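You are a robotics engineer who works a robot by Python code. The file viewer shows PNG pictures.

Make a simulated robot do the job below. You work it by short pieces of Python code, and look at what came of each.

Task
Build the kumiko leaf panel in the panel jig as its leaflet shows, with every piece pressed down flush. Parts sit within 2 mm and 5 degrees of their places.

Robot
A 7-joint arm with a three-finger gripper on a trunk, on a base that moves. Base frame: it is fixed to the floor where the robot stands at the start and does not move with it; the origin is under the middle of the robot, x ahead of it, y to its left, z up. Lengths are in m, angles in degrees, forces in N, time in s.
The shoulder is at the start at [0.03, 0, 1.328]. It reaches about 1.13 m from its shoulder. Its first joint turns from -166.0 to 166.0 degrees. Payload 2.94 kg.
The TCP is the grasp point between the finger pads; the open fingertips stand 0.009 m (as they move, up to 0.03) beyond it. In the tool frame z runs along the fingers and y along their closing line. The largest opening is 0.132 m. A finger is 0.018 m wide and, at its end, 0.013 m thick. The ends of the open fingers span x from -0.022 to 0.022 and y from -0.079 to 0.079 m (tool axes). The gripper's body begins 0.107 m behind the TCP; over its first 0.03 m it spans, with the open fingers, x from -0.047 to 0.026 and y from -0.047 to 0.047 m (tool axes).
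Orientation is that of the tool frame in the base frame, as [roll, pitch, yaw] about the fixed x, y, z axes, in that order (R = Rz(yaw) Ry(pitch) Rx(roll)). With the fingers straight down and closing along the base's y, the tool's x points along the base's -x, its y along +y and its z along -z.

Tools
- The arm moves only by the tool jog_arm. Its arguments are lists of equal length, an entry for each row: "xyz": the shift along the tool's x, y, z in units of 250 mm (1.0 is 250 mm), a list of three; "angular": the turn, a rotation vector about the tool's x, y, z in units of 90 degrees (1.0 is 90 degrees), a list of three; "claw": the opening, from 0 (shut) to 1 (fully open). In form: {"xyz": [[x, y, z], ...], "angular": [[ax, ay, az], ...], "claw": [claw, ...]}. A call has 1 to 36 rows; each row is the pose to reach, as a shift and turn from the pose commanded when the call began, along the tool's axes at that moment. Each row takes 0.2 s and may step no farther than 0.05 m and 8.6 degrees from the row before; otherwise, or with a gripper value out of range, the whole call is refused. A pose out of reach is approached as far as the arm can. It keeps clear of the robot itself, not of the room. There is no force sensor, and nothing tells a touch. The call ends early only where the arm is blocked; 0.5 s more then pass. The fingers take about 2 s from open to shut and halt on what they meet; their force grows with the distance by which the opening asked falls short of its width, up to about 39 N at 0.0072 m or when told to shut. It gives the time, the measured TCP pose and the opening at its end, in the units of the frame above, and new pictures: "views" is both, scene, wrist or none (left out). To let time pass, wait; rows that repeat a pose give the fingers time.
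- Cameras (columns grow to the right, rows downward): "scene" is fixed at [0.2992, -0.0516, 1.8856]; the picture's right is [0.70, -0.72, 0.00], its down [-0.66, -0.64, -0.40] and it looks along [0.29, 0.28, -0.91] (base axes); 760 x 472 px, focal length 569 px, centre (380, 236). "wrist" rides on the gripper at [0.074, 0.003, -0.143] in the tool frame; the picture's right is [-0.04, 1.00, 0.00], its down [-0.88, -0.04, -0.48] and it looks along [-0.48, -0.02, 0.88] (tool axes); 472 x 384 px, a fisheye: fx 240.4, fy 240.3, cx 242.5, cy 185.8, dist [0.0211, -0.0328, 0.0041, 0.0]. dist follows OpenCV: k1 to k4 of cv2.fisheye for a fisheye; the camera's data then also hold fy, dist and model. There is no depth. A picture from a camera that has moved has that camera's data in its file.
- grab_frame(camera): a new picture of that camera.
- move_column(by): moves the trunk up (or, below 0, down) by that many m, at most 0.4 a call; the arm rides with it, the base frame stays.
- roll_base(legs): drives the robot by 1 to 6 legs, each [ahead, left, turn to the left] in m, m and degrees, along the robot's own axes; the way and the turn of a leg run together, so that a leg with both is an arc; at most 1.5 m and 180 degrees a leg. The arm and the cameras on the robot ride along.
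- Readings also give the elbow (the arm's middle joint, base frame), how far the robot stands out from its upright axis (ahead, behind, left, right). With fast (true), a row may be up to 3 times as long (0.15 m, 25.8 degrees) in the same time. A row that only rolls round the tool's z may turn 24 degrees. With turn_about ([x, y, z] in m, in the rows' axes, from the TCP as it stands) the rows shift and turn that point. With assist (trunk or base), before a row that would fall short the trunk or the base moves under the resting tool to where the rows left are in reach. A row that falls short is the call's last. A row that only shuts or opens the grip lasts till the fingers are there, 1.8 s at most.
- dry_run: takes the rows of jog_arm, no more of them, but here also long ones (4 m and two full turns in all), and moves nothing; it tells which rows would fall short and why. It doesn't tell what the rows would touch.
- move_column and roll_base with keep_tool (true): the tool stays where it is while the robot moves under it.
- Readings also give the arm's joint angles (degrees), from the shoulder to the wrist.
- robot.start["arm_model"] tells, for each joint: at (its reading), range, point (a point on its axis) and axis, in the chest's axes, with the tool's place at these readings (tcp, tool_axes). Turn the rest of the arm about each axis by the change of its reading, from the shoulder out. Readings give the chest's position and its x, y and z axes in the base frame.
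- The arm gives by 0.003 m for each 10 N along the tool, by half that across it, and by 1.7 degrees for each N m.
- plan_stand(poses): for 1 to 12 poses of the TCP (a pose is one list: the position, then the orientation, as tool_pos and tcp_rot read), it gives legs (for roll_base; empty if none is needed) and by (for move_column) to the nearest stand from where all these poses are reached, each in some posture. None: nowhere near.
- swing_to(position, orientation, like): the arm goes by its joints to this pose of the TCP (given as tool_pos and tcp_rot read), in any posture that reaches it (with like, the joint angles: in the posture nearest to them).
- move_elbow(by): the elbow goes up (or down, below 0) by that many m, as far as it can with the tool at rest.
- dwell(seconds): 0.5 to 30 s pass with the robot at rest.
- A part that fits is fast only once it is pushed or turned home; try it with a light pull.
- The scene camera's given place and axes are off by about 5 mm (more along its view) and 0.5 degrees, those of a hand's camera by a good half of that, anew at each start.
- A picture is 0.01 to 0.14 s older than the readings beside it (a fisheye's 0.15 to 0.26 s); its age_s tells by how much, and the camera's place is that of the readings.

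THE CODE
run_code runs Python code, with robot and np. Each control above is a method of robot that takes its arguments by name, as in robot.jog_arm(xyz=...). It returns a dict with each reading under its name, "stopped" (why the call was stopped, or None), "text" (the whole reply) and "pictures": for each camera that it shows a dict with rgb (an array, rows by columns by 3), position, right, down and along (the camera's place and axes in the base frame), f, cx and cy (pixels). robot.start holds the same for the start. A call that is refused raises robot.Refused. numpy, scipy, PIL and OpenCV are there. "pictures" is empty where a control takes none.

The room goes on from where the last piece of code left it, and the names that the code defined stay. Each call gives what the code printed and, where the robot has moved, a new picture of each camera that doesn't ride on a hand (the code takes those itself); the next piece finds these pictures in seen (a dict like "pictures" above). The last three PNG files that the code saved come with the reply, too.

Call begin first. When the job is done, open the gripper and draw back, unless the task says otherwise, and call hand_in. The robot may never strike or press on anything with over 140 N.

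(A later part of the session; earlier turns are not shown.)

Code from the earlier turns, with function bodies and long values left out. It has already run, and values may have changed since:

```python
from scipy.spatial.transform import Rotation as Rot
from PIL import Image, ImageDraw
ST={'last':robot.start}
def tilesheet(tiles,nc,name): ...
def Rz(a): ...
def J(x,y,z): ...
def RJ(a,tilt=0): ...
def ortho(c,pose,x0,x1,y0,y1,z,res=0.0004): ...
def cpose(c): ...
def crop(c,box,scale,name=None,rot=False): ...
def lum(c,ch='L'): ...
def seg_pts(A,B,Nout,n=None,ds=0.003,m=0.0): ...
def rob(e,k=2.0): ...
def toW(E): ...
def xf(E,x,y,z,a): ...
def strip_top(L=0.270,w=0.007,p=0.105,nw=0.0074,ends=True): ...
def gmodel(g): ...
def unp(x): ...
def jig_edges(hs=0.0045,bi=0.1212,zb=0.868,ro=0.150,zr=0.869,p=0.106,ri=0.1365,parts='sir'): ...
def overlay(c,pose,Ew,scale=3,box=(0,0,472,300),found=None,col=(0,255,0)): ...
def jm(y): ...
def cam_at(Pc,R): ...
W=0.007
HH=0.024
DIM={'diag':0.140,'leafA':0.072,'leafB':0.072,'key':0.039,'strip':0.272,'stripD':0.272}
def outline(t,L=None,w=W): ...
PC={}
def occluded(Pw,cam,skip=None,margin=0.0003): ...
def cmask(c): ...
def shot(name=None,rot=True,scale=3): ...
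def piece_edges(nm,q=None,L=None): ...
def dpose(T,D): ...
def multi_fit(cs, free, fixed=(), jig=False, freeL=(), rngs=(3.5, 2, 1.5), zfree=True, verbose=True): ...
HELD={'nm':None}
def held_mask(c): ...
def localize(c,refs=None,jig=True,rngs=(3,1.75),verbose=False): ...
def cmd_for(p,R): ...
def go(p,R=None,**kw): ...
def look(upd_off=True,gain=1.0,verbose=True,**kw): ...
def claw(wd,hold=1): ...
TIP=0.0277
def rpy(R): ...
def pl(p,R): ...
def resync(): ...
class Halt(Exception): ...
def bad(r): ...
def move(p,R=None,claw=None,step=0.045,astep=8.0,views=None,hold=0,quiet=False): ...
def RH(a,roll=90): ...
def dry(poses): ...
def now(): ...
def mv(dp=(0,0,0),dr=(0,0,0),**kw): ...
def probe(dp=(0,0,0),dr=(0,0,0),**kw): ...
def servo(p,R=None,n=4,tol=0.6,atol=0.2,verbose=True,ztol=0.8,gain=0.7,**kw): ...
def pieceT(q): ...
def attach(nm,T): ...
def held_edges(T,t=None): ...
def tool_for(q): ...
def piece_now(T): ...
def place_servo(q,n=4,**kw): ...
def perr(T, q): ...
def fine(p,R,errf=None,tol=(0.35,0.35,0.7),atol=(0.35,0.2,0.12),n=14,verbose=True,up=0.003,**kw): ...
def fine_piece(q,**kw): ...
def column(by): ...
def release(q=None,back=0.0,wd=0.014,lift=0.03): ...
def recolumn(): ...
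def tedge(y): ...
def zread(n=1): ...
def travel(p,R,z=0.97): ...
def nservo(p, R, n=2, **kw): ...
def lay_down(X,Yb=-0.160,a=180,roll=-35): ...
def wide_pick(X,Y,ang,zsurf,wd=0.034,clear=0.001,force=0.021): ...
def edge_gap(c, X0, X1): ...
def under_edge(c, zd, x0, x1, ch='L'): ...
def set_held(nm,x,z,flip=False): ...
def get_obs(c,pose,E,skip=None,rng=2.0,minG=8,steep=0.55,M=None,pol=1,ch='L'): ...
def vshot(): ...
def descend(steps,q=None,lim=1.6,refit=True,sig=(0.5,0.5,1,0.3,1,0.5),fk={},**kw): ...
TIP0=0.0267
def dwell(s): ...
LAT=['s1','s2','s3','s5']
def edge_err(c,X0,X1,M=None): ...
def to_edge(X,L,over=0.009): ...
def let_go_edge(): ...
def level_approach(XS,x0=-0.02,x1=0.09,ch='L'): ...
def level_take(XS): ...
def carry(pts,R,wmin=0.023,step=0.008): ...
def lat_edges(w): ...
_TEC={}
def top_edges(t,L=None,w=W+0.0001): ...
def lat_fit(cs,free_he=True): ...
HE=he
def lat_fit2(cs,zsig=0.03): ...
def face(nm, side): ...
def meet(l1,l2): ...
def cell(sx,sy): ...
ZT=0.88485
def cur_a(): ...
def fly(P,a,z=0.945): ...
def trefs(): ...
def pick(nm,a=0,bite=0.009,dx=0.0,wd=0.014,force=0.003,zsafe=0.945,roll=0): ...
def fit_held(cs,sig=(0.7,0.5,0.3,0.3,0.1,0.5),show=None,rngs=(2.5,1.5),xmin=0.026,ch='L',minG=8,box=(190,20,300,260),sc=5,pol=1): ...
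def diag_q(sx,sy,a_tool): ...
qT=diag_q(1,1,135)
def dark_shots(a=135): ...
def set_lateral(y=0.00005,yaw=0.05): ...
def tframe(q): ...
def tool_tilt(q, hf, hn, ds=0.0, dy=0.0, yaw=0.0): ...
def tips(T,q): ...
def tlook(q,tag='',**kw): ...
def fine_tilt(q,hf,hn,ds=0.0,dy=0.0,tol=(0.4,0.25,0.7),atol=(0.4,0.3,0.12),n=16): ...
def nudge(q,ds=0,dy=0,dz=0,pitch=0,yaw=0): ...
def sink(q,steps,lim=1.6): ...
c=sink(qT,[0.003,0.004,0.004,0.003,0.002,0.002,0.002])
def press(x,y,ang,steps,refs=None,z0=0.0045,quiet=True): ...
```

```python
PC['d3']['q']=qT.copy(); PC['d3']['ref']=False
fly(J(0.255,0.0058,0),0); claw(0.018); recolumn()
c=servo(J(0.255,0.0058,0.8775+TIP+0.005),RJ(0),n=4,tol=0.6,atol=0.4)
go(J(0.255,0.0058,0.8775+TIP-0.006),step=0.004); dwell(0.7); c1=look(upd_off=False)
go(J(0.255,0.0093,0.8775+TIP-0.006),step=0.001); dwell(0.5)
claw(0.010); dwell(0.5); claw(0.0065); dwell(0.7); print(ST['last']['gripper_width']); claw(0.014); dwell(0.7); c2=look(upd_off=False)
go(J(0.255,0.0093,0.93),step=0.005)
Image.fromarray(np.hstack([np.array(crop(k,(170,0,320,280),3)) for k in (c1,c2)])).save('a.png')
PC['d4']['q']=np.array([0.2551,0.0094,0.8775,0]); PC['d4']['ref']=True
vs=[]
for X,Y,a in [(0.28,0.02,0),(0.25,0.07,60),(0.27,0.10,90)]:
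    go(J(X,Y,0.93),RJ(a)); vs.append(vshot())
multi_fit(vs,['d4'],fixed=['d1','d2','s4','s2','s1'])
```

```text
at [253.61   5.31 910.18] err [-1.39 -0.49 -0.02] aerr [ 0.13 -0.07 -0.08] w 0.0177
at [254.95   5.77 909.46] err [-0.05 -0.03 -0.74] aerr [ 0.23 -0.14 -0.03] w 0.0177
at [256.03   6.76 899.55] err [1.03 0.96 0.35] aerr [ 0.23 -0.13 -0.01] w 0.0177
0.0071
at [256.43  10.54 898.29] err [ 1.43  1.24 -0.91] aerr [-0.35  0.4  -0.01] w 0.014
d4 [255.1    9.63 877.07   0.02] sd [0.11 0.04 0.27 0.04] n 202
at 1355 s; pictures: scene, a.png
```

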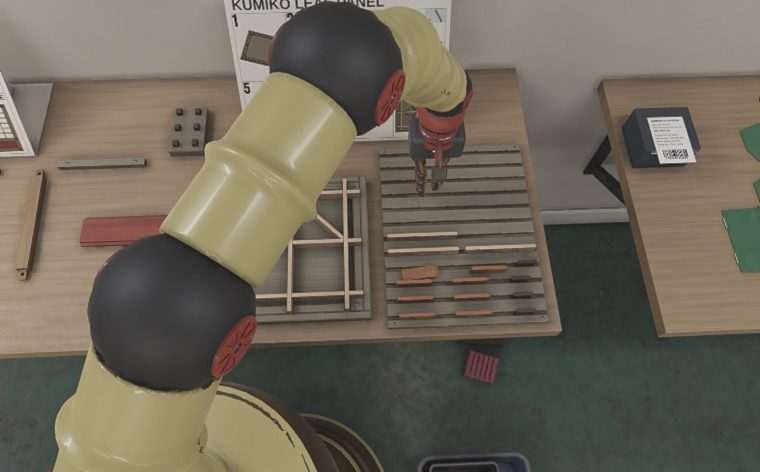

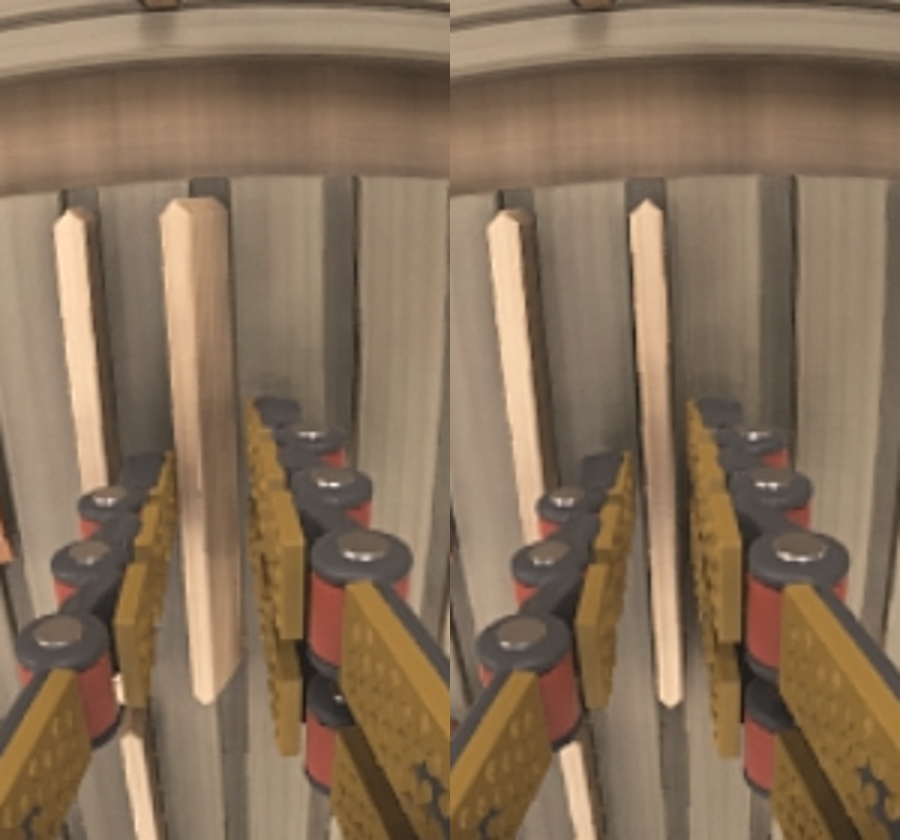

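```python
PC['d4']['q'][2]=0.8775
def tilt_in(q,hf=0.001,hn=0.005,ds=0.0012,dip=0.0032,seat=-0.15):
    c=fine_tilt(q,hf,hn,ds=ds)
    if not c['good']: raise Halt('no fine')
    column(-dip-(c['T'][0][2]-ST['want'][0][2])); c=tlook(q,'dip')
    if c['lag']>1.2 and c['far'][2]>-1: raise Halt('far end blocked')
    nudge(q,ds=-ds*1000+seat-0.2,dy=-0.5*c['near'][1]); c=tlook(q,'seat')
    d0=c['near'][2]-c['far'][2]
    for i in range(6):
        column(-0.0014); c=tlook(q,'down')
        if c['near'][2]<-2: return c
        if c['lag']>1.5 or (c['near'][2]-c['far'][2])>d0+0.9: raise Halt('near end blocked')
    raise Halt('?')
def level(q,hf=0.001,hn=0.005):
    L=DIM[PC[HELD['nm']]['t']]; nudge(q,dz=-(hn-hf)*500,pitch=np.degrees((hn-hf)/L),ds=0.3); return tlook(q,'level')
def put_diag(nm,sx,sy,a):
    pick(nm,a=0)
    fit_held(dark_shots(a)); set_lateral(); HELD['T']=HELD['T0']=(HELD['T'][0]+[0,0,0.001],HELD['T'][1])
    q=diag_q(sx,sy,a); ST['q']=q; fly(J(q[0],q[1],0),a,0.945)
    tilt_in(q); c=level(q)
    c=sink(q,[0.004,0.005,0.004,0.003,0.002,0.002,0.002,0.002]); return q,c
qT,c=put_diag('d4',-1,1,45)
crop(c,(150,20,330,280),3,'a.png')
```

```text
at [255.41  10.04 897.16] err [0.31 0.41 0.96] aerr [ 0.14 -0.36 -0.4 ] w 0.014
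grip 0.007
in hand [ 0.83 -0.02 19.69] yaw 0.07 pitch 0.36 D [ 0.4   0.44  0.04 -0.   -0.    0.47] n 29
 fine 2 pos [-0.19 -0.18 -0.3 ] [-0.02  0.24 -0.01] OK
  dip far [ 1.36 -0.17 -2.02] near [ 1.32 -0.2   1.41] lag -0.39 w 0.0071
  seat far [-0.77  0.25 -2.53] near [-0.81  0.24  0.86] lag -0.92 w 0.0071
  down far [-1.31  0.26 -2.64] near [-1.35  0.27  0.45] lag 0.22 w 0.0071
  down far [-1.01  0.31 -3.8 ] near [-1.06  0.22  0.11] lag 0.86 w 0.0071
  down far [-0.71  0.59 -5.7 ] near [-0.77  0.7  -1.81] lag 0.36 w 0.0071
  down far [-0.61  0.56 -6.88] near [-0.67  0.5  -2.87] lag 0.63 w 0.0071
  level far [-1.12  0.48 -7.11] near [-1.12  0.33 -7.4 ] lag 0.26 w 0.0071
  dn far [ -0.7    0.48 -11.23] near [ -0.7    0.35 -11.65] lag 0.07 w 0.0071
  dn far [ -0.6    0.28 -14.8 ] near [ -0.6    0.12 -15.08] lag 1.57 w 0.0071
  dn far [ -0.76   0.1  -15.04] near [ -0.76  -0.05 -15.25] lag 5.36 w 0.0071
  BLOCKED
at 1399 s; pictures: scene, a.png
```

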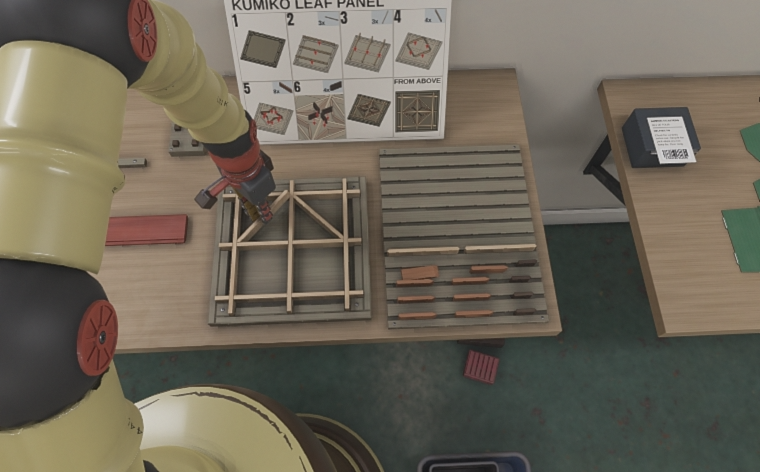

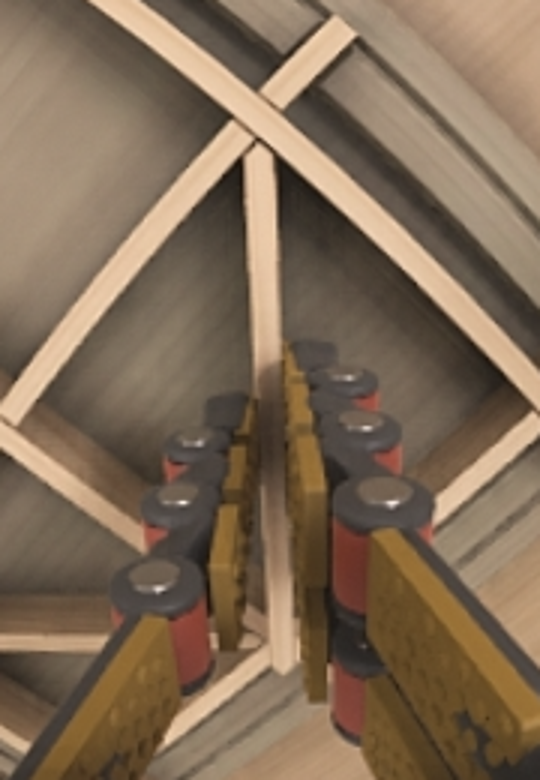

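```python
column(0.006); dwell(0.5)
p,R=ST['want']; go(p+[0,0,0.02],step=0.004); go(p+[0,0,0.045]); dwell(0.8); c=shot(); print(c['w'])
overlay(c,HE,held_edges(HELD['T']),4,(170,20,310,280)).save('a.png')
```

```text
0.0071
at 1404 s; pictures: scene, a.png
```

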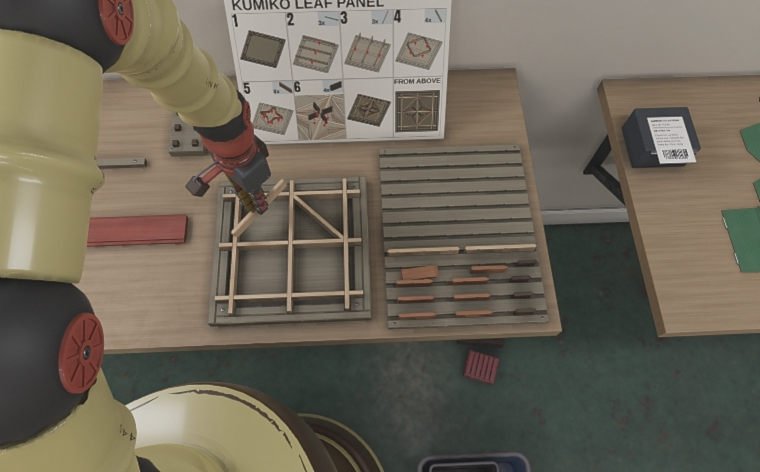

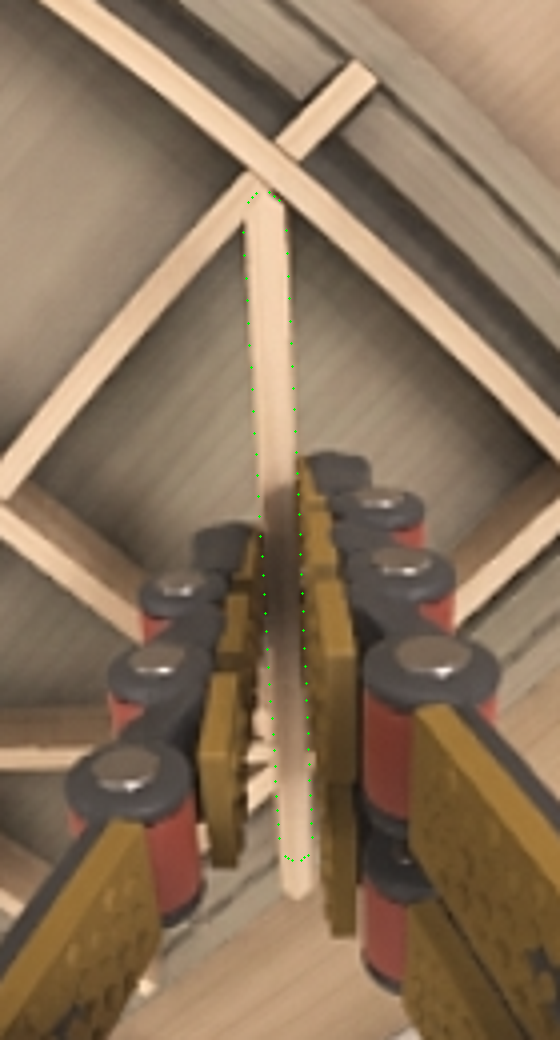

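```python
def touch_level(X,Y,a,zsurf,start=0.002,steps=(0.0015,)*6,lim=2.0):
    # set the held piece flat on a surface; take its height and pitch in the hand from that
    hp,hR=HELD['T']; R=RJ(a); P=J(X,Y,zsurf+HH+hp[2]+start)-R@[hp[0],0,0]
    fly(P,a,max(0.935,P[2]+0.006)); go(P,R,step=0.006); dwell(0.8); c=look(verbose=False,refs=LAT,jig=False,gain=0.6); go(P,R); tot=0
    for by in steps:
        column(-by); tot+=by; dwell(0.5); c=look(upd_off=False,verbose=False,refs=LAT,jig=False); lag=(c['T'][0][2]-ST['want'][0][2])*1000
        if lag>lim: break
    else: raise Halt('no touch')
    T=c['T']; nz=T[1].T@[0,0,1.]; sx=np.sign(hR[0,0])
    z=((zsurf+HH-T[0][2])-nz[0]*hp[0]-nz[1]*hp[1])/nz[2]; pit=np.degrees(-nz[0])
    print(' touch lag',round(lag,2),'z',round(z*1000,2),'was',round(hp[2]*1000,2),'pitch',round(pit,2),'was',round(np.degrees(-hR[2,0]*sx),2))
    R2=Rot.from_euler('y',pit,degrees=True).as_matrix()@(np.diag([1.,-1,-1]) if sx>0 else np.diag([-1.,1,-1]))
    assert abs((T[1]@R2)[2,0])<2e-4,(T[1]@R2)[2,0]
    HELD['T']=HELD['T0']=(np.array([hp[0],hp[1],z]),R2)
    column(tot); return c
c=touch_level(-0.053,0.053,90,ZT,start=0.012,steps=(0.003,0.003,0.002,0.002)+(0.0015,)*7,lim=3.0)
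vs=dark_shots(135)
fit_held(vs,sig=(2,0.5,0.05,0.3,0.02,0.5),show='a.png')
```

```text
touch lag 4.16 z 16.35 was 20.69 pitch 0.09 was 0.36
in hand [ 0.66  0.19 16.36] yaw -0.04 pitch 0.09 D [-0.17  0.14  0.   -0.   -0.   -0.04] n 29
at 1428 s; pictures: scene, a.png
```

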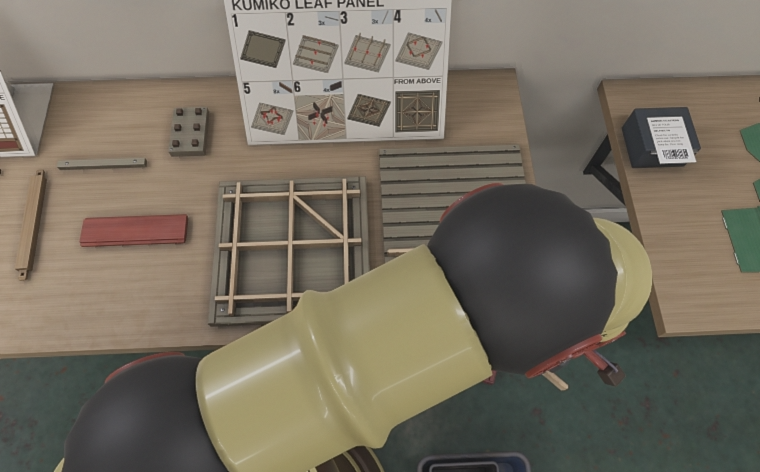

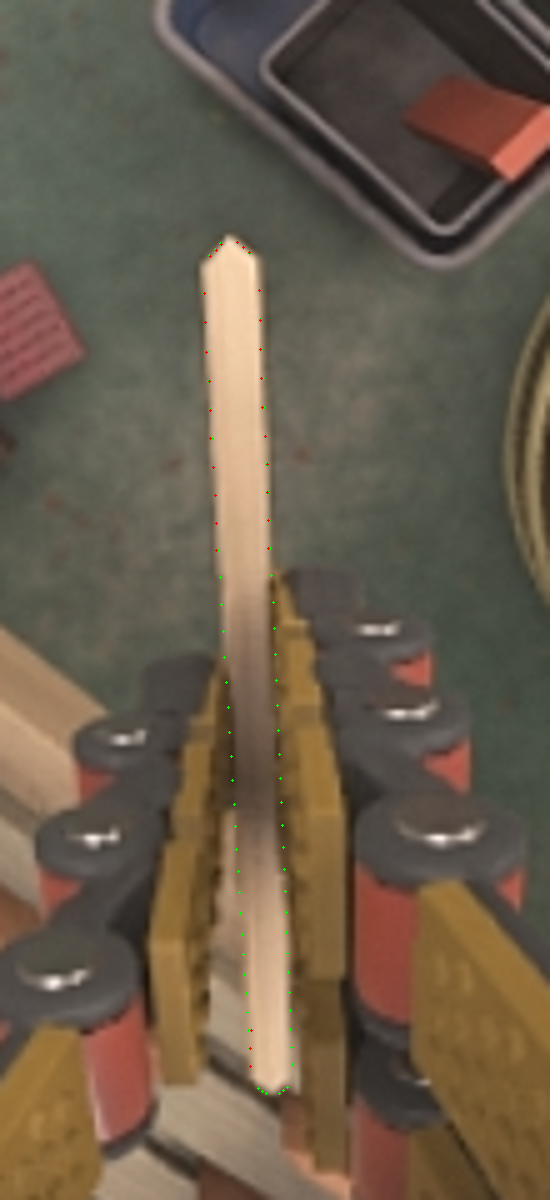

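```python
def tilt_in(q,hf=0.001,hn=0.006,ds=0.0015,dip=0.0037,seat=-0.15,smin=-0.75):
    c=fine_tilt(q,hf,hn,ds=ds)
    if not c['good']: raise Halt('no fine')
    column(-dip-(c['T'][0][2]-ST['want'][0][2])); c=tlook(q,'dip')
    if c['lag']>1.2 and c['far'][2]>-1: raise Halt('far end blocked')
    nudge(q,ds=-ds*1000+seat-0.2,dy=-0.5*c['near'][1]); c=tlook(q,'seat')
    if c['far'][0]<smin: raise Halt('far tip overshot')
    d0=c['near'][2]-c['far'][2]
    for i in range(6):
        column(-0.0014); c=tlook(q,'down')
        if c['near'][2]<-2: return c
        if c['lag']>1.5 or (c['near'][2]-c['far'][2])>d0+0.9: raise Halt('near end blocked')
    raise Halt('?')
def handpic(c,name='a.png'): overlay(c,HE,held_edges(HELD['T']),4,(170,20,310,280)).save(name)
set_lateral(); fly(J(qT[0],qT[1],0),45,0.945)
c=tilt_in(qT); c=level(qT,0.001,0.006); c=sink(qT,[0.004]); handpic(c)
```

```text
fine 12 pos [ 0.15  0.23 -0.41] [-0.17  0.13  0.09] OK
  dip far [ 1.42 -0.41 -2.44] near [ 1.34 -0.18  2.28] lag -0.28 w 0.0071
  seat far [-0.37 -0.41 -2.35] near [-0.45 -0.1   2.39] lag -0.18 w 0.0071
  down far [-0.45 -0.45 -4.23] near [-0.53 -0.03  0.34] lag -0.74 w 0.0071
  down far [-0.49 -0.45 -4.99] near [-0.56  0.06 -0.47] lag -0.13 w 0.0071
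  down far [-0.17 -0.12 -6.63] near [-0.25  0.57 -1.96] lag -0.3 w 0.0071
  down far [-0.2  -0.26 -8.27] near [-0.28  0.19 -3.7 ] lag -0.59 w 0.0071
  level far [-0.16  0.16 -7.6 ] near [-0.16  0.13 -7.61] lag 0.29 w 0.0071
  dn far [ -0.43  -0.13 -11.54] near [ -0.43  -0.   -11.55] lag 0.35 w 0.0071
at 1472 s; pictures: scene, a.png
```

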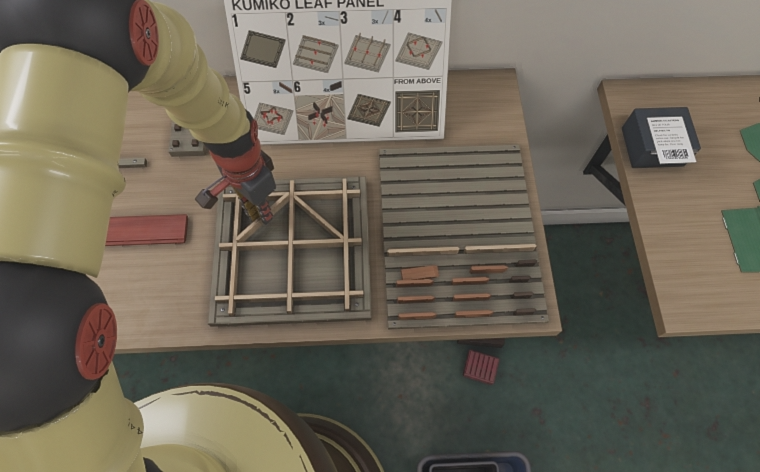

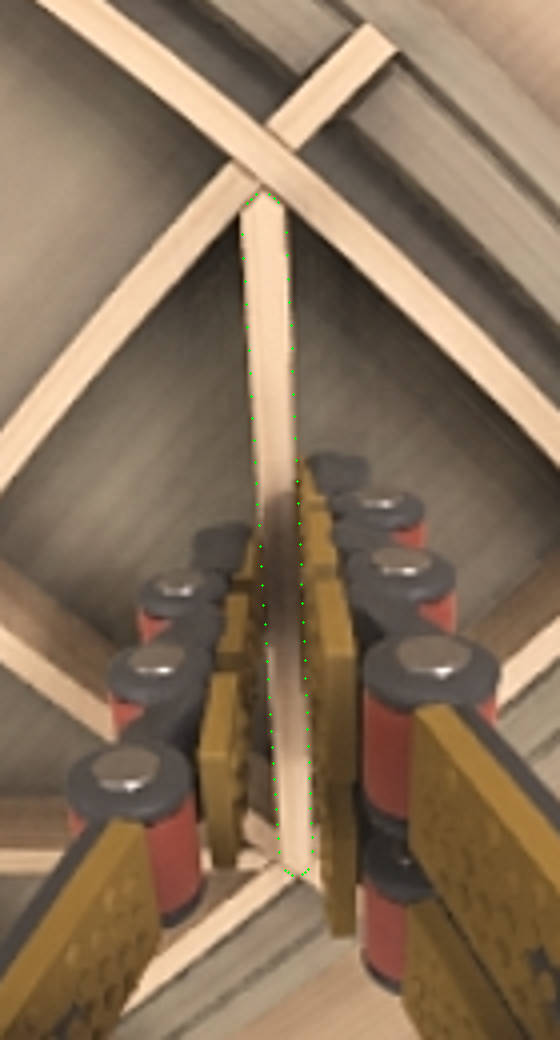

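```python
c=sink(qT,[0.005,0.004,0.002,0.002,0.002])
assert c['far'][2]<-22.5
release(qT,back=0.002,lift=0.025); PC['d4']['ref']=False
press(qT[0],qT[1],90,[0.005,0.002,0.005])
def put_diag(nm,sx,sy,a):
    pick(nm,a=0)
    fit_held(dark_shots(135),sig=(2,0.5,0.05,0.3,0.02,0.5))
    touch_level(0.053*sx,0.053*sy,90,ZT)
    set_lateral()
    q=diag_q(sx,sy,a); ST['q']=q; fly(J(q[0],q[1],0),a,0.945)
    tilt_in(q); c=level(q,0.001,0.006); c=sink(q,[0.004]); handpic(c); return q,c
qT,c=put_diag('d2',1,-1,45)
```

```text
dn far [ -0.3   -0.03 -17.01] near [ -0.3    0.1  -16.97] lag -0.09 w 0.0071
  dn far [ -0.42  -0.16 -20.53] near [ -0.42  -0.07 -20.51] lag 0.38 w 0.0071
  dn far [ -0.25  -0.01 -22.85] near [ -0.25   0.11 -22.79] lag 0.08 w 0.0071
  dn far [ -0.35  -0.12 -23.44] near [ -0.35  -0.02 -23.51] lag 1.43 w 0.0071
  dn far [ -0.37  -0.15 -23.46] near [ -0.37  -0.08 -23.56] lag 3.39 w 0.0071
  BLOCKED
 press -53 53 [(-0.12, 0.4), (-0.19, 2.3), (-0.32, 7.2)]
at [405.8  -23.38 895.64] err [ 0.84 -0.86 -0.67] aerr [0.05 0.14 0.08] w 0.0139
grip 0.0069
in hand [ 1.74  0.25 18.03] yaw -0.1 pitch -0.14 D [ 0.95 -0.6  -0.    0.01  0.   -0.17] n 29
 touch lag 2.78 z 16.81 was 18.03 pitch -0.05 was -0.14
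 fine 3 pos [0.07 0.05 0.38] [-0.06 -0.24 -0.11] OK
  dip far [ 1.49  0.17 -3.34] near [ 1.38 -0.07  2.22] lag -0.0 w 0.0069
  seat far [-0.01  0.2  -3.67] near [-0.12  0.09  1.92] lag -0.32 w 0.0069
  down far [-0.17  0.03 -5.2 ] near [-0.27  0.09  0.25] lag -0.52 w 0.0069
  down far [-0.17 -0.04 -6.99] near [-0.28 -0.   -1.49] lag -0.88 w 0.0069
  down far [-0.25 -0.1  -7.33] near [-0.35 -0.08 -1.98] lag 0.1 w 0.0069
  down far [-0.22 -0.15 -9.13] near [-0.32 -0.1  -3.88] lag -0.35 w 0.0069
  level far [-0.33 -0.05 -9.28] near [-0.33  0.3  -9.34] lag -0.64 w 0.0069
  dn far [ -0.19   0.02 -13.4 ] near [ -0.19   0.47 -13.18] lag -0.63 w 0.0069
at 1547 s; pictures: scene, a.png
```

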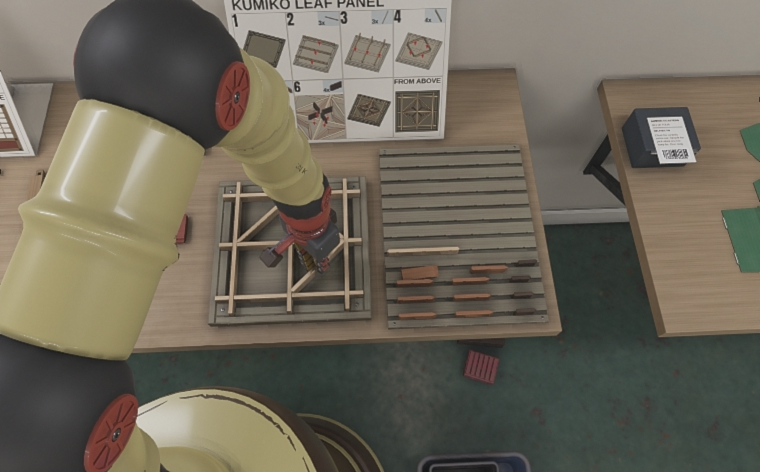

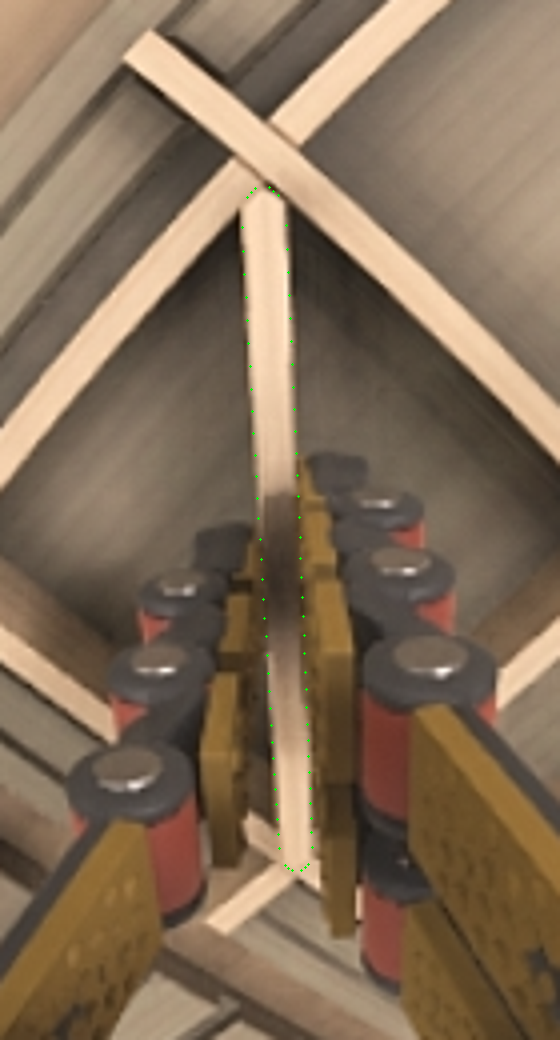

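```python
def finish_diag(nm,q):
    c=sink(q,[0.005,0.003,0.002,0.002,0.002,0.002])
    assert c['far'][2]<-20.5
    release(q,back=0.002,lift=0.025); PC[nm]['ref']=False
    press(q[0],q[1],90,[0.003,0.002,0.002,0.005])
finish_diag('d2',qT)
qT,c=put_diag('d1',-1,-1,135)
```

```text
dn far [ -0.24  -0.08 -18.5 ] near [ -0.24   0.34 -18.09] lag -0.63 w 0.0069
  dn far [ -0.23  -0.07 -21.08] near [ -0.23   0.43 -21.06] lag -0.41 w 0.0069
  dn far [ -0.22  -0.09 -23.39] near [ -0.22   0.36 -23.24] lag -0.65 w 0.0069
  dn far [ -0.22  -0.1  -23.87] near [ -0.22   0.32 -23.56] lag 0.95 w 0.0069
  dn far [ -0.23  -0.1  -23.93] near [ -0.23   0.3  -23.64] lag 2.88 w 0.0069
  BLOCKED
 press 53 -54 [(1.7, 0.2), (-0.19, 0.3), (-0.29, 2.2), (-0.33, 7.2)]
at [253.69 -22.42 896.47] err [-1.42 -0.18  0.41] aerr [-0.14 -0.08 -0.05] w 0.0138
grip 0.007
in hand [-0.92  0.21 19.11] yaw 0.02 pitch 0.08 D [ 0.48 -0.03 -0.    0.02  0.    0.08] n 30
 touch lag 2.12 z 18.72 was 19.11 pitch -0.04 was 0.08
 fine 15 rot [ 0.29 -0.31 -0.4 ] [-0.24  0.04 -0.36] 
Traceback (most recent call last):
  File "code86", line 8, in <module>
    qT,c=put_diag('d1',-1,-1,135)
         ~~~~~~~~^^^^^^^^^^^^^^^^
  File "code85", line 12, in put_diag
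    tilt_in(q); c=level(q,0.001,0.006); c=sink(q,[0.004]); handpic(c); return q,c
    ~~~~~~~^^^
  File "code84", line 4, in tilt_in
    if not c['good']: raise Halt('no fine')
                      ^^^^^^^^^^^^^^^^^^^^^
Halt: no fine
at 1644 s; pictures: scene
```

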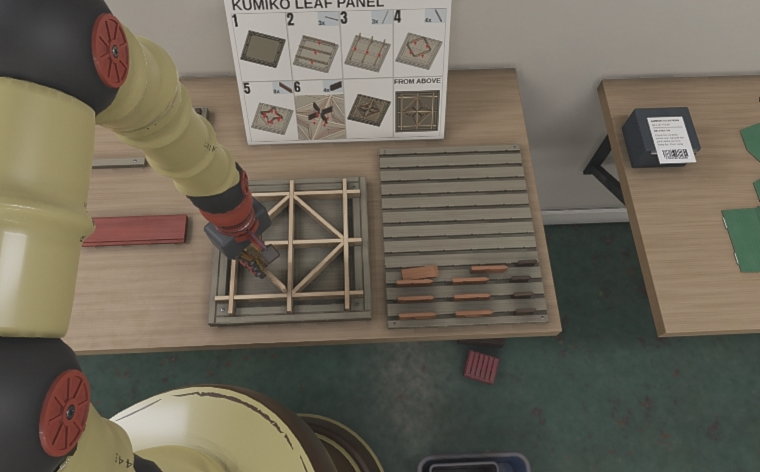

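```python
fine_tilt.__defaults__=(0.0,0.0,(0.45,0.28,0.7),(0.4,0.35,0.14),35)
qT=ST['q']
tilt_in(qT); c=level(qT,0.001,0.006); c=sink(qT,[0.004]); handpic(c)
```

```text
fine 5 rot [ 0.   -0.25  0.21] [0.15 0.23 0.06] OK
  dip far [ 1.42  0.1  -2.3 ] near [1.35 0.24 2.27] lag 0.4 w 0.007
  seat far [ 0.03  0.11 -3.16] near [-0.04  0.35  1.36] lag -0.49 w 0.007
  down far [ 0.    0.41 -4.84] near [-0.07  0.63 -0.42] lag -0.82 w 0.007
  down far [-0.01  0.34 -6.58] near [-0.09  0.45 -1.9 ] lag -1.03 w 0.007
  down far [ 0.14  0.11 -7.37] near [ 0.06  0.12 -2.51] lag -0.33 w 0.007
  level far [ 0.23  0.25 -7.27] near [ 0.23  0.36 -7.34] lag -0.2 w 0.007
  dn far [ -0.03   0.24 -11.49] near [ -0.03   0.21 -11.63] lag -0.45 w 0.007
at 1667 s; pictures: scene, a.png
```

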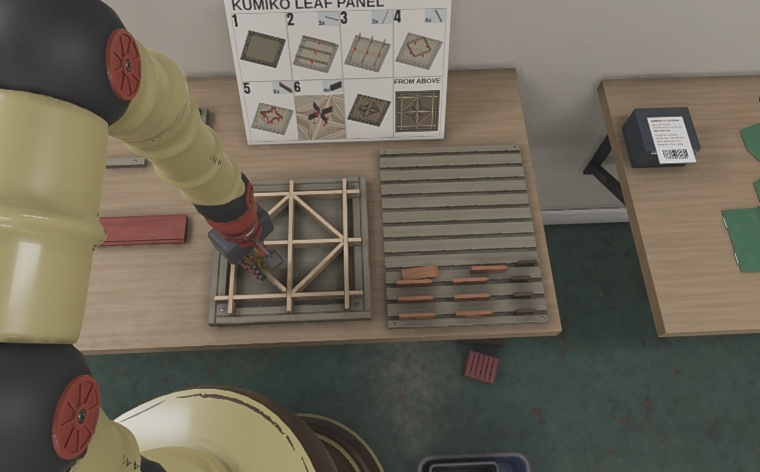

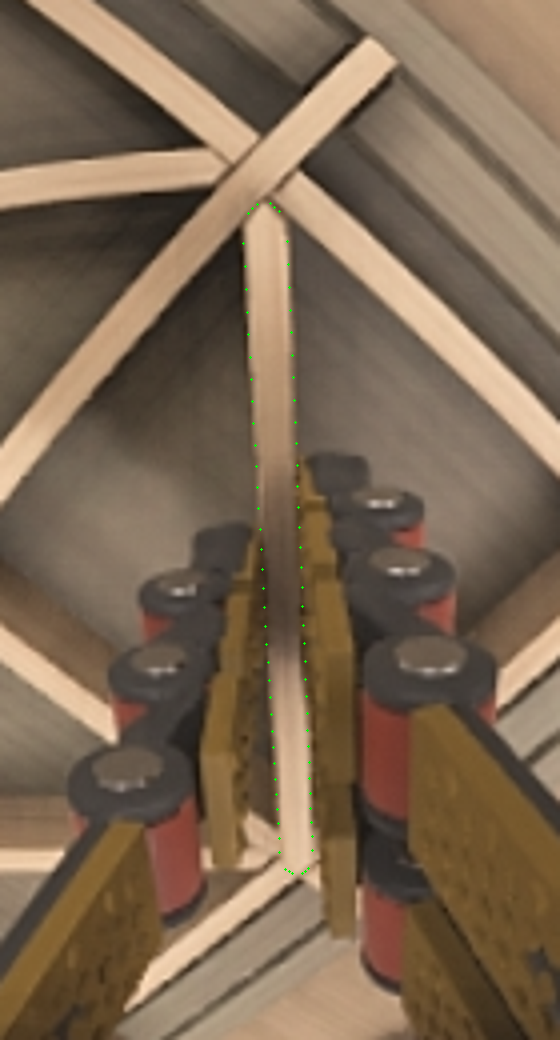

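```python
finish_diag('d1',qT)
DG=['d3','d4','d1','d2']
for n in DG: PC[n]['ref']=True
lat=[]
for X,Y,Z,a in [(0.03,-0.02,0.935,180),(-0.03,0.03,0.935,180),(0.0,0.0,0.935,135),(0.03,0.05,0.935,90),(-0.03,0.0,0.935,90),(0,0,0.935,45),(0.04,-0.03,0.935,0),(0.0,0.03,0.935,0),(0,0,0.935,-45),(0,-0.03,0.935,-80)]:
    fly(J(X,Y,0),a,Z); lat.append(vshot())
Q=lat_fit2(lat)
for k,n in enumerate(LAT): PC[n]['q']=Q[k]
multi_fit(lat,DG,fixed=LAT)
fly(J(0.2,-0.03,0),90,0.95); claw(0.132)
ims=[]
for nm in ('l3','l6','l7','l1','l2','l4','l5'):
    q=PC[nm]['q']; R=RJ(90,-10); p=cam_at(J(q[0]-0.02,q[1],0),R); p[2]=0.905
    go(p+[0,0,0.02],R); go(p,R); c=vshot(); localize(c)
    ims.append(ortho(c,c['pose'],q[0]-0.042,q[0]-0.022,q[1]-0.008,q[1]+0.008,q[2],0.00006)[:260,:330])
tilesheet(ims,4,'a.png')
```

```text
dn far [  0.21   0.3  -16.23] near [  0.21   0.51 -16.13] lag -0.07 w 0.007
  dn far [  0.2    0.23 -19.21] near [  0.2    0.44 -19.13] lag -0.06 w 0.007
  dn far [  0.13   0.18 -21.47] near [  0.13   0.18 -21.44] lag -0.34 w 0.007
  dn far [  0.21   0.24 -23.17] near [  0.21   0.42 -23.07] lag -0.01 w 0.007
  dn far [  0.23   0.3  -23.61] near [  0.23   0.53 -23.53] lag 1.54 w 0.007
  dn far [  0.12   0.28 -23.69] near [  0.12   0.44 -23.61] lag 3.46 w 0.007
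  BLOCKED
 press -53 -53 [(1.13, -0.4), (-0.36, 0.1), (-0.31, 2.2), (-0.37, 7.1)]
rms 0.11884373241668243
s1 [  0.    106.342 884.448  -0.031]
s2 [  0.1     0.146 884.449  -0.017]
s3 [  -0.    -106.155  884.455   -0.043]
s5 [ -0.338   0.    884.446 269.985]
s4 [105.781  -0.    884.463 269.957]
s6 [-106.713   -0.     884.448  269.975]
d3 [ 53.94  52.5  883.82 135.04] sd [0.07 0.09 0.11 0.03] n 464
d4 [-52.49  54.25 884.09  44.93] sd [0.07 0.06 0.1  0.03] n 444
d1 [-52.5  -53.61 884.02 135.35] sd [0.07 0.06 0.09 0.03] n 547
d2 [ 53.94 -52.31 883.98  45.12] sd [0.06 0.07 0.09 0.03] n 489
at 1749 s; pictures: scene, a.png
```

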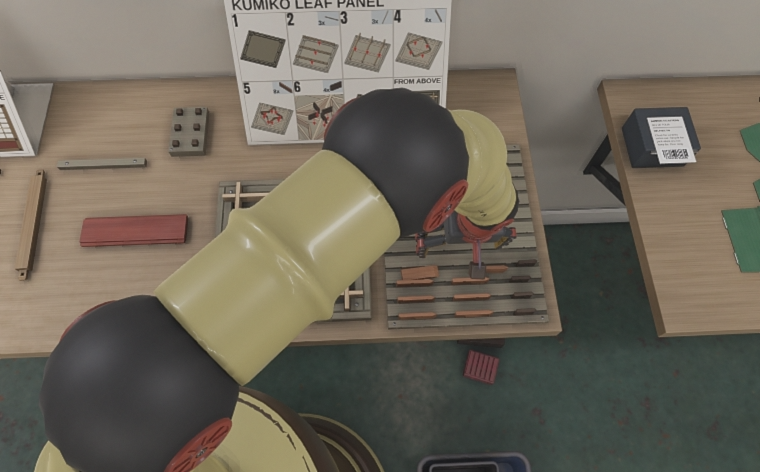

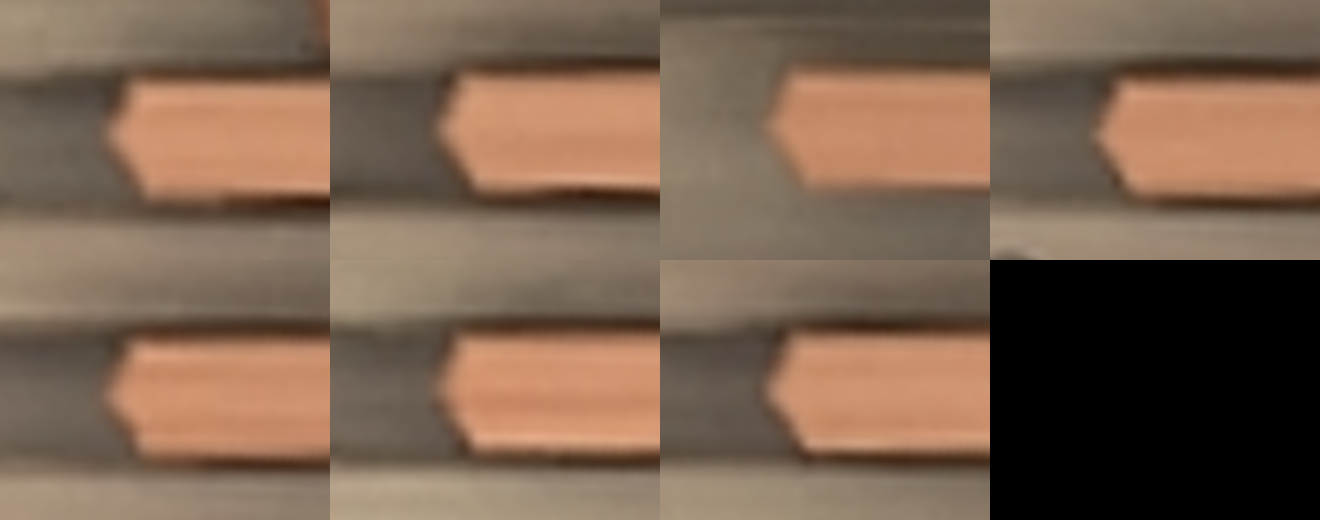

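```python
_te2=top_edges
def top_edges(t,L=None,w=W+0.0001):
    if t=='diagL':
        if t not in _TEC: _TEC[t]=np.concatenate([seg_pts((-0.060,s_*w/2,0),(0.060,s_*w/2,0),(0,s_,0),n=28) for s_ in (1,-1)])
        return _TEC[t]
    return _te2(t,L,w)
DIM['diagL']=DIM['diag']; ZT=0.88445
CELL={'d3':(1,1),'d4':(-1,1),'d1':(-1,-1),'d2':(1,-1)}
for n,(sx,sy) in CELL.items():
    A,B,O=cell(sx,sy); m=(A+B)/2; PC[n]['t']='diagL'; PC[n]['q']=np.array([m[0],m[1],ZT,np.degrees(np.arctan2(*(B-A)[::-1]))%180])
q0={n:PC[n]['q'].copy() for n in DG}
multi_fit(lat,DG,fixed=LAT,rngs=(2,1.5))
for n in DG:
    d=Rz(q0[n][3]).T@(PC[n]['q'][:3]-q0[n][:3]); print(n,np.round(d*1000,2),round(PC[n]['q'][3]-q0[n][3],2))
    PC[n]['q'][:3]=q0[n][:3]+Rz(q0[n][3])@[0,d[1],0]
def tri_geom(sx,sy):
    dn=[n for n in CELL if CELL[n]==(sx,sy)][0]
    lx=face('s2',(0,sy)); ly=face('s5',(sx,0)); ld=face(dn,(-sx,-sy))
    O=meet(lx,ly); Cx=meet(lx,ld); Cy=meet(ly,ld)
    a,b,c_=np.linalg.norm(Cx-Cy),np.linalg.norm(Cy-O),np.linalg.norm(Cx-O)
    I=(a*O+b*Cx+c_*Cy)/(a+b+c_); return O,Cx,Cy,I
def leaf_q(sx,sy,typ):
    O,Cx,Cy,I=tri_geom(sx,sy); C=Cx if (sx*sy>0)==(typ=='A') else Cy
    d=(C-I)/np.linalg.norm(C-I); m=C-d*(0.0005+DIM['leafA']/2)
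    return np.array([m[0],m[1],ZT,(np.degrees(np.arctan2(d[1],d[0]))+90)%360-90]),np.linalg.norm(C-I)
for sx,sy in CELL.values():
    O,Cx,Cy,I=tri_geom(sx,sy); print((sx,sy),I*1000,np.linalg.norm(I-O)*1000,[(np.round(leaf_q(sx,sy,t)[0]*[1e3,1e3,1e3,1],2),round(leaf_q(sx,sy,t)[1]*1000,2)) for t in 'AB'])
c=lat[3]; overlay(c,c['pose'],np.concatenate([piece_edges(n) for n in LAT+DG])).save('a.png')
```

```text
d3 [ 56.57  49.9  883.82 135.04] sd [3.03 2.97 0.13 0.04] n 367
d4 [-54.31  52.46 884.02  44.94] sd [3.41 3.38 0.11 0.03] n 348
d1 [-57.74 -48.68 883.88 135.38] sd [1.75 1.65 0.11 0.03] n 435
d2 [ 49.71 -56.85 883.82  45.13] sd [1.5  1.59 0.11 0.04] n 364
d3 [-5.06 -0.36 -0.63] 0.08
d4 [-1.13 -0.   -0.43] 0.0
d1 [ 6.01 -0.07 -0.57] 0.37
d2 [-4.83 -0.59 -0.63] 0.09
(1, 1) [30.9121 31.3786] 39.23217760614889 [(array([ 64.7 ,  17.39, 884.45, -22.49]), np.float64(72.58)), (array([ 16.97,  65.01, 884.45, 112.51]), np.float64(72.41))]
(-1, 1) [-31.4595  31.2851] 39.07496750074355 [(array([-17.62,  64.64, 884.45,  67.46]), np.float64(72.13)), (array([-64.97,  17.43, 884.45, 202.46]), np.float64(72.27))]
(-1, -1) [-31.4611 -30.9596] 39.05280756997694 [(array([-65.46, -17.  , 884.45, 157.68]), np.float64(72.77)), (array([-17.75, -63.77, 884.45, -67.32]), np.float64(71.57))]
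(1, -1) [ 31.0048 -31.2142] 39.387911844941904 [(array([ 16.88, -65.4 , 884.45, 247.56]), np.float64(73.0)), (array([ 64.75, -17.2 , 884.45,  22.56]), np.float64(72.55))]
at 1749 s; pictures: a.png
```

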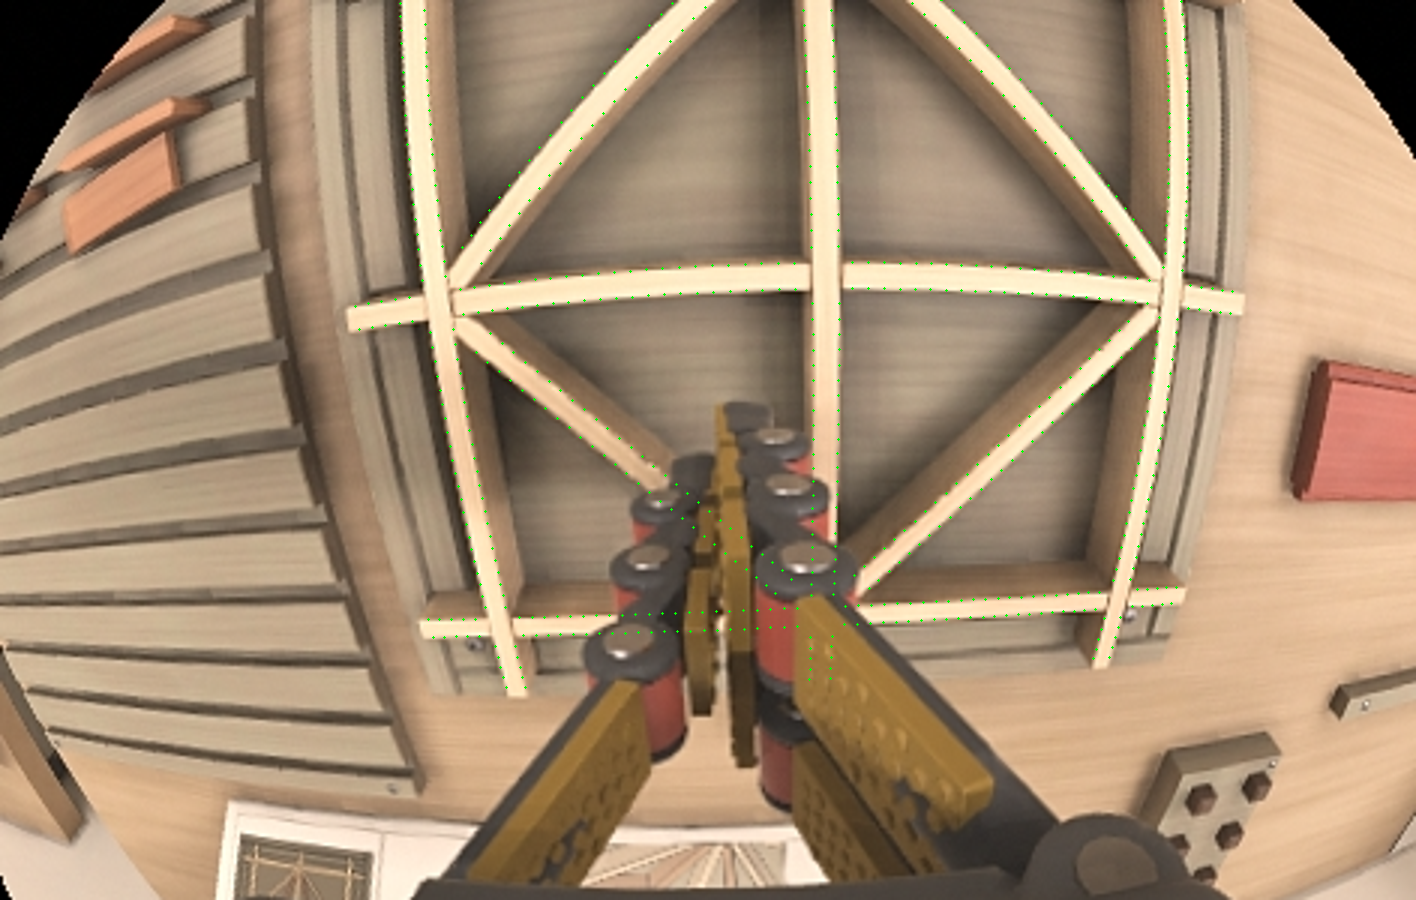

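```python
for n in DG: PC[n]['ref']=False
def set_lateral(y=0.00015,yaw=0.0):
    p_,R_=HELD['T']; sx=np.sign(R_[0,0]); pit=np.degrees(-R_[2,0]*sx)
    R2=Rz(yaw)@Rot.from_euler('y',pit,degrees=True).as_matrix()@(np.diag([1.,-1,-1]) if sx>0 else np.diag([-1.,1,-1]))
    HELD['T']=HELD['T0']=(np.array([p_[0],y+p_[0]*np.radians(yaw),p_[2]]),R2)
def measure_leaf():
    fit_held(dark_shots(135),sig=(2,0.3,0.05,0.3,0.02,0.15),ch='R',xmin=0.022,show='b.png',box=(200,80,290,230),sc=6)
    HELD['T0']=HELD['T']
pick('l3',a=0,bite=0.0075,dx=0.006)
measure_leaf()
touch_level(0.053,-0.1062,180,ZT); set_lateral()
qT,_=leaf_q(1,1,'A'); fly(J(qT[0],qT[1],0),qT[3],0.945)
c=fine_tilt(qT,0.001,0.006,ds=0.002)
column(-0.0037-(c['T'][0][2]-ST['want'][0][2])); c=tlook(qT,'dip'); handpic(c)
```

```text
at [240.58 -86.44 896.58] err [-0.06 -0.26 -0.65] aerr [ 0.23  0.03 -0.2 ] w 0.014
grip 0.0074
in hand [ 6.05  0.17 19.55] yaw -0.2 pitch -0.03 D [ 0.12  0.01  0.   -0.   -0.    0.01] n 14
 touch lag 2.36 z 17.93 was 19.55 pitch -0.12 was -0.03
 fine 1 pos [ 0.26 -0.24  0.69] [-0.26 -0.13  0.07] OK
  dip far [ 2.75 -0.23 -2.5 ] near [ 2.57 -0.11  2.61] lag 0.91 w 0.0074
at 1798 s; pictures: scene, b.png, a.png
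```

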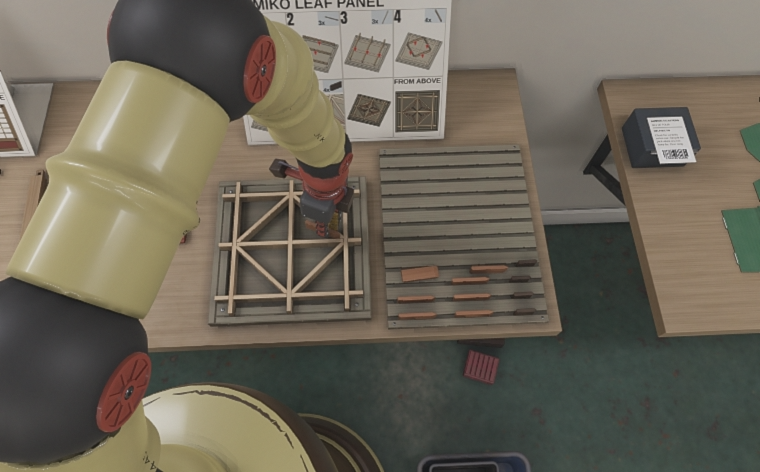

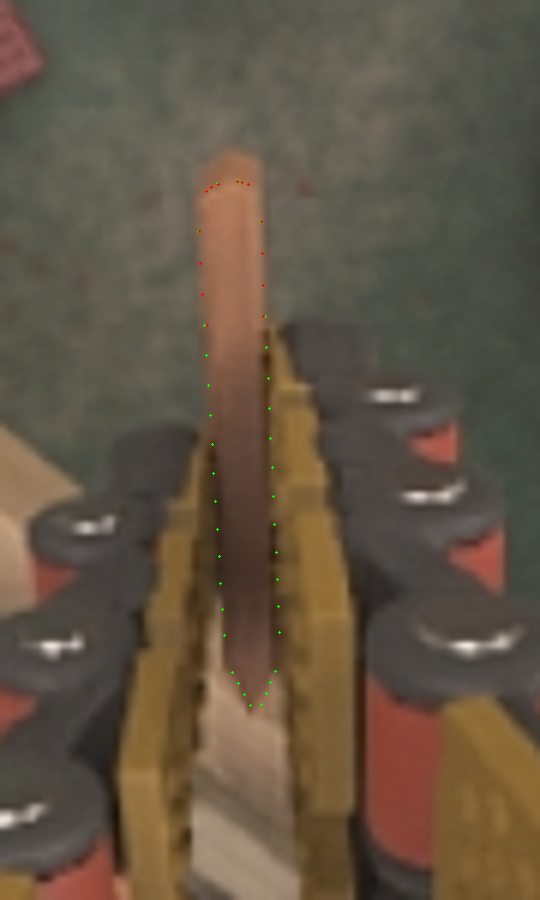

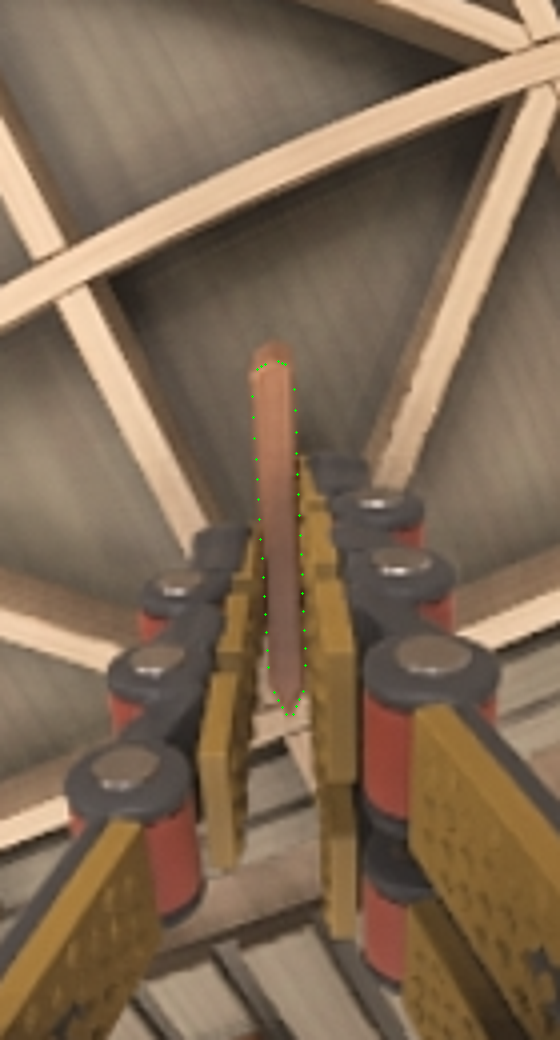

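```python
def leaf_down(q,c,dyn=0.0):
    nudge(q,ds=-c['far'][0]-0.35,dy=-0.6*c['far'][1]); c=tlook(q,'seat')
    column(-0.0045); c=tlook(q,'down')
    if c['lag']>1.8: raise Halt('blocked')
    L=DIM[PC[HELD['nm']]['t']]; d=c['near'][2]-c['far'][2]
    nudge(q,dz=-d/2,pitch=np.degrees(d*1e-3/L),ds=0.0); c=tlook(q,'level')
    for i in range(4):
        room=c['T'][0][2]-(ZT+TIP+0.0012)
        if room<0.0006: break
        column(-min(room,0.004)); c=tlook(q,'sink')
        if c['lag']>1.8: raise Halt('blocked')
    return c
c=leaf_down(qT,c); handpic(c)
```

```text
seat far [-0.44  0.05 -3.04] near [-0.63  0.16  2.07] lag 0.37 w 0.0074
  down far [-0.41 -0.24 -7.9 ] near [-0.6  -0.13 -2.75] lag 0.02 w 0.0074
  level far [ 0.27 -0.19 -6.95] near [ 0.27  0.05 -6.97] lag 0.97 w 0.0074
  sink far [  0.3   -0.24 -11.22] near [  0.3   -0.05 -11.19] lag 0.72 w 0.0074
  sink far [ -0.18  -0.22 -13.09] near [ -0.18  -0.04 -13.13] lag 0.63 w 0.0074
at 1806 s; pictures: scene, a.png
```

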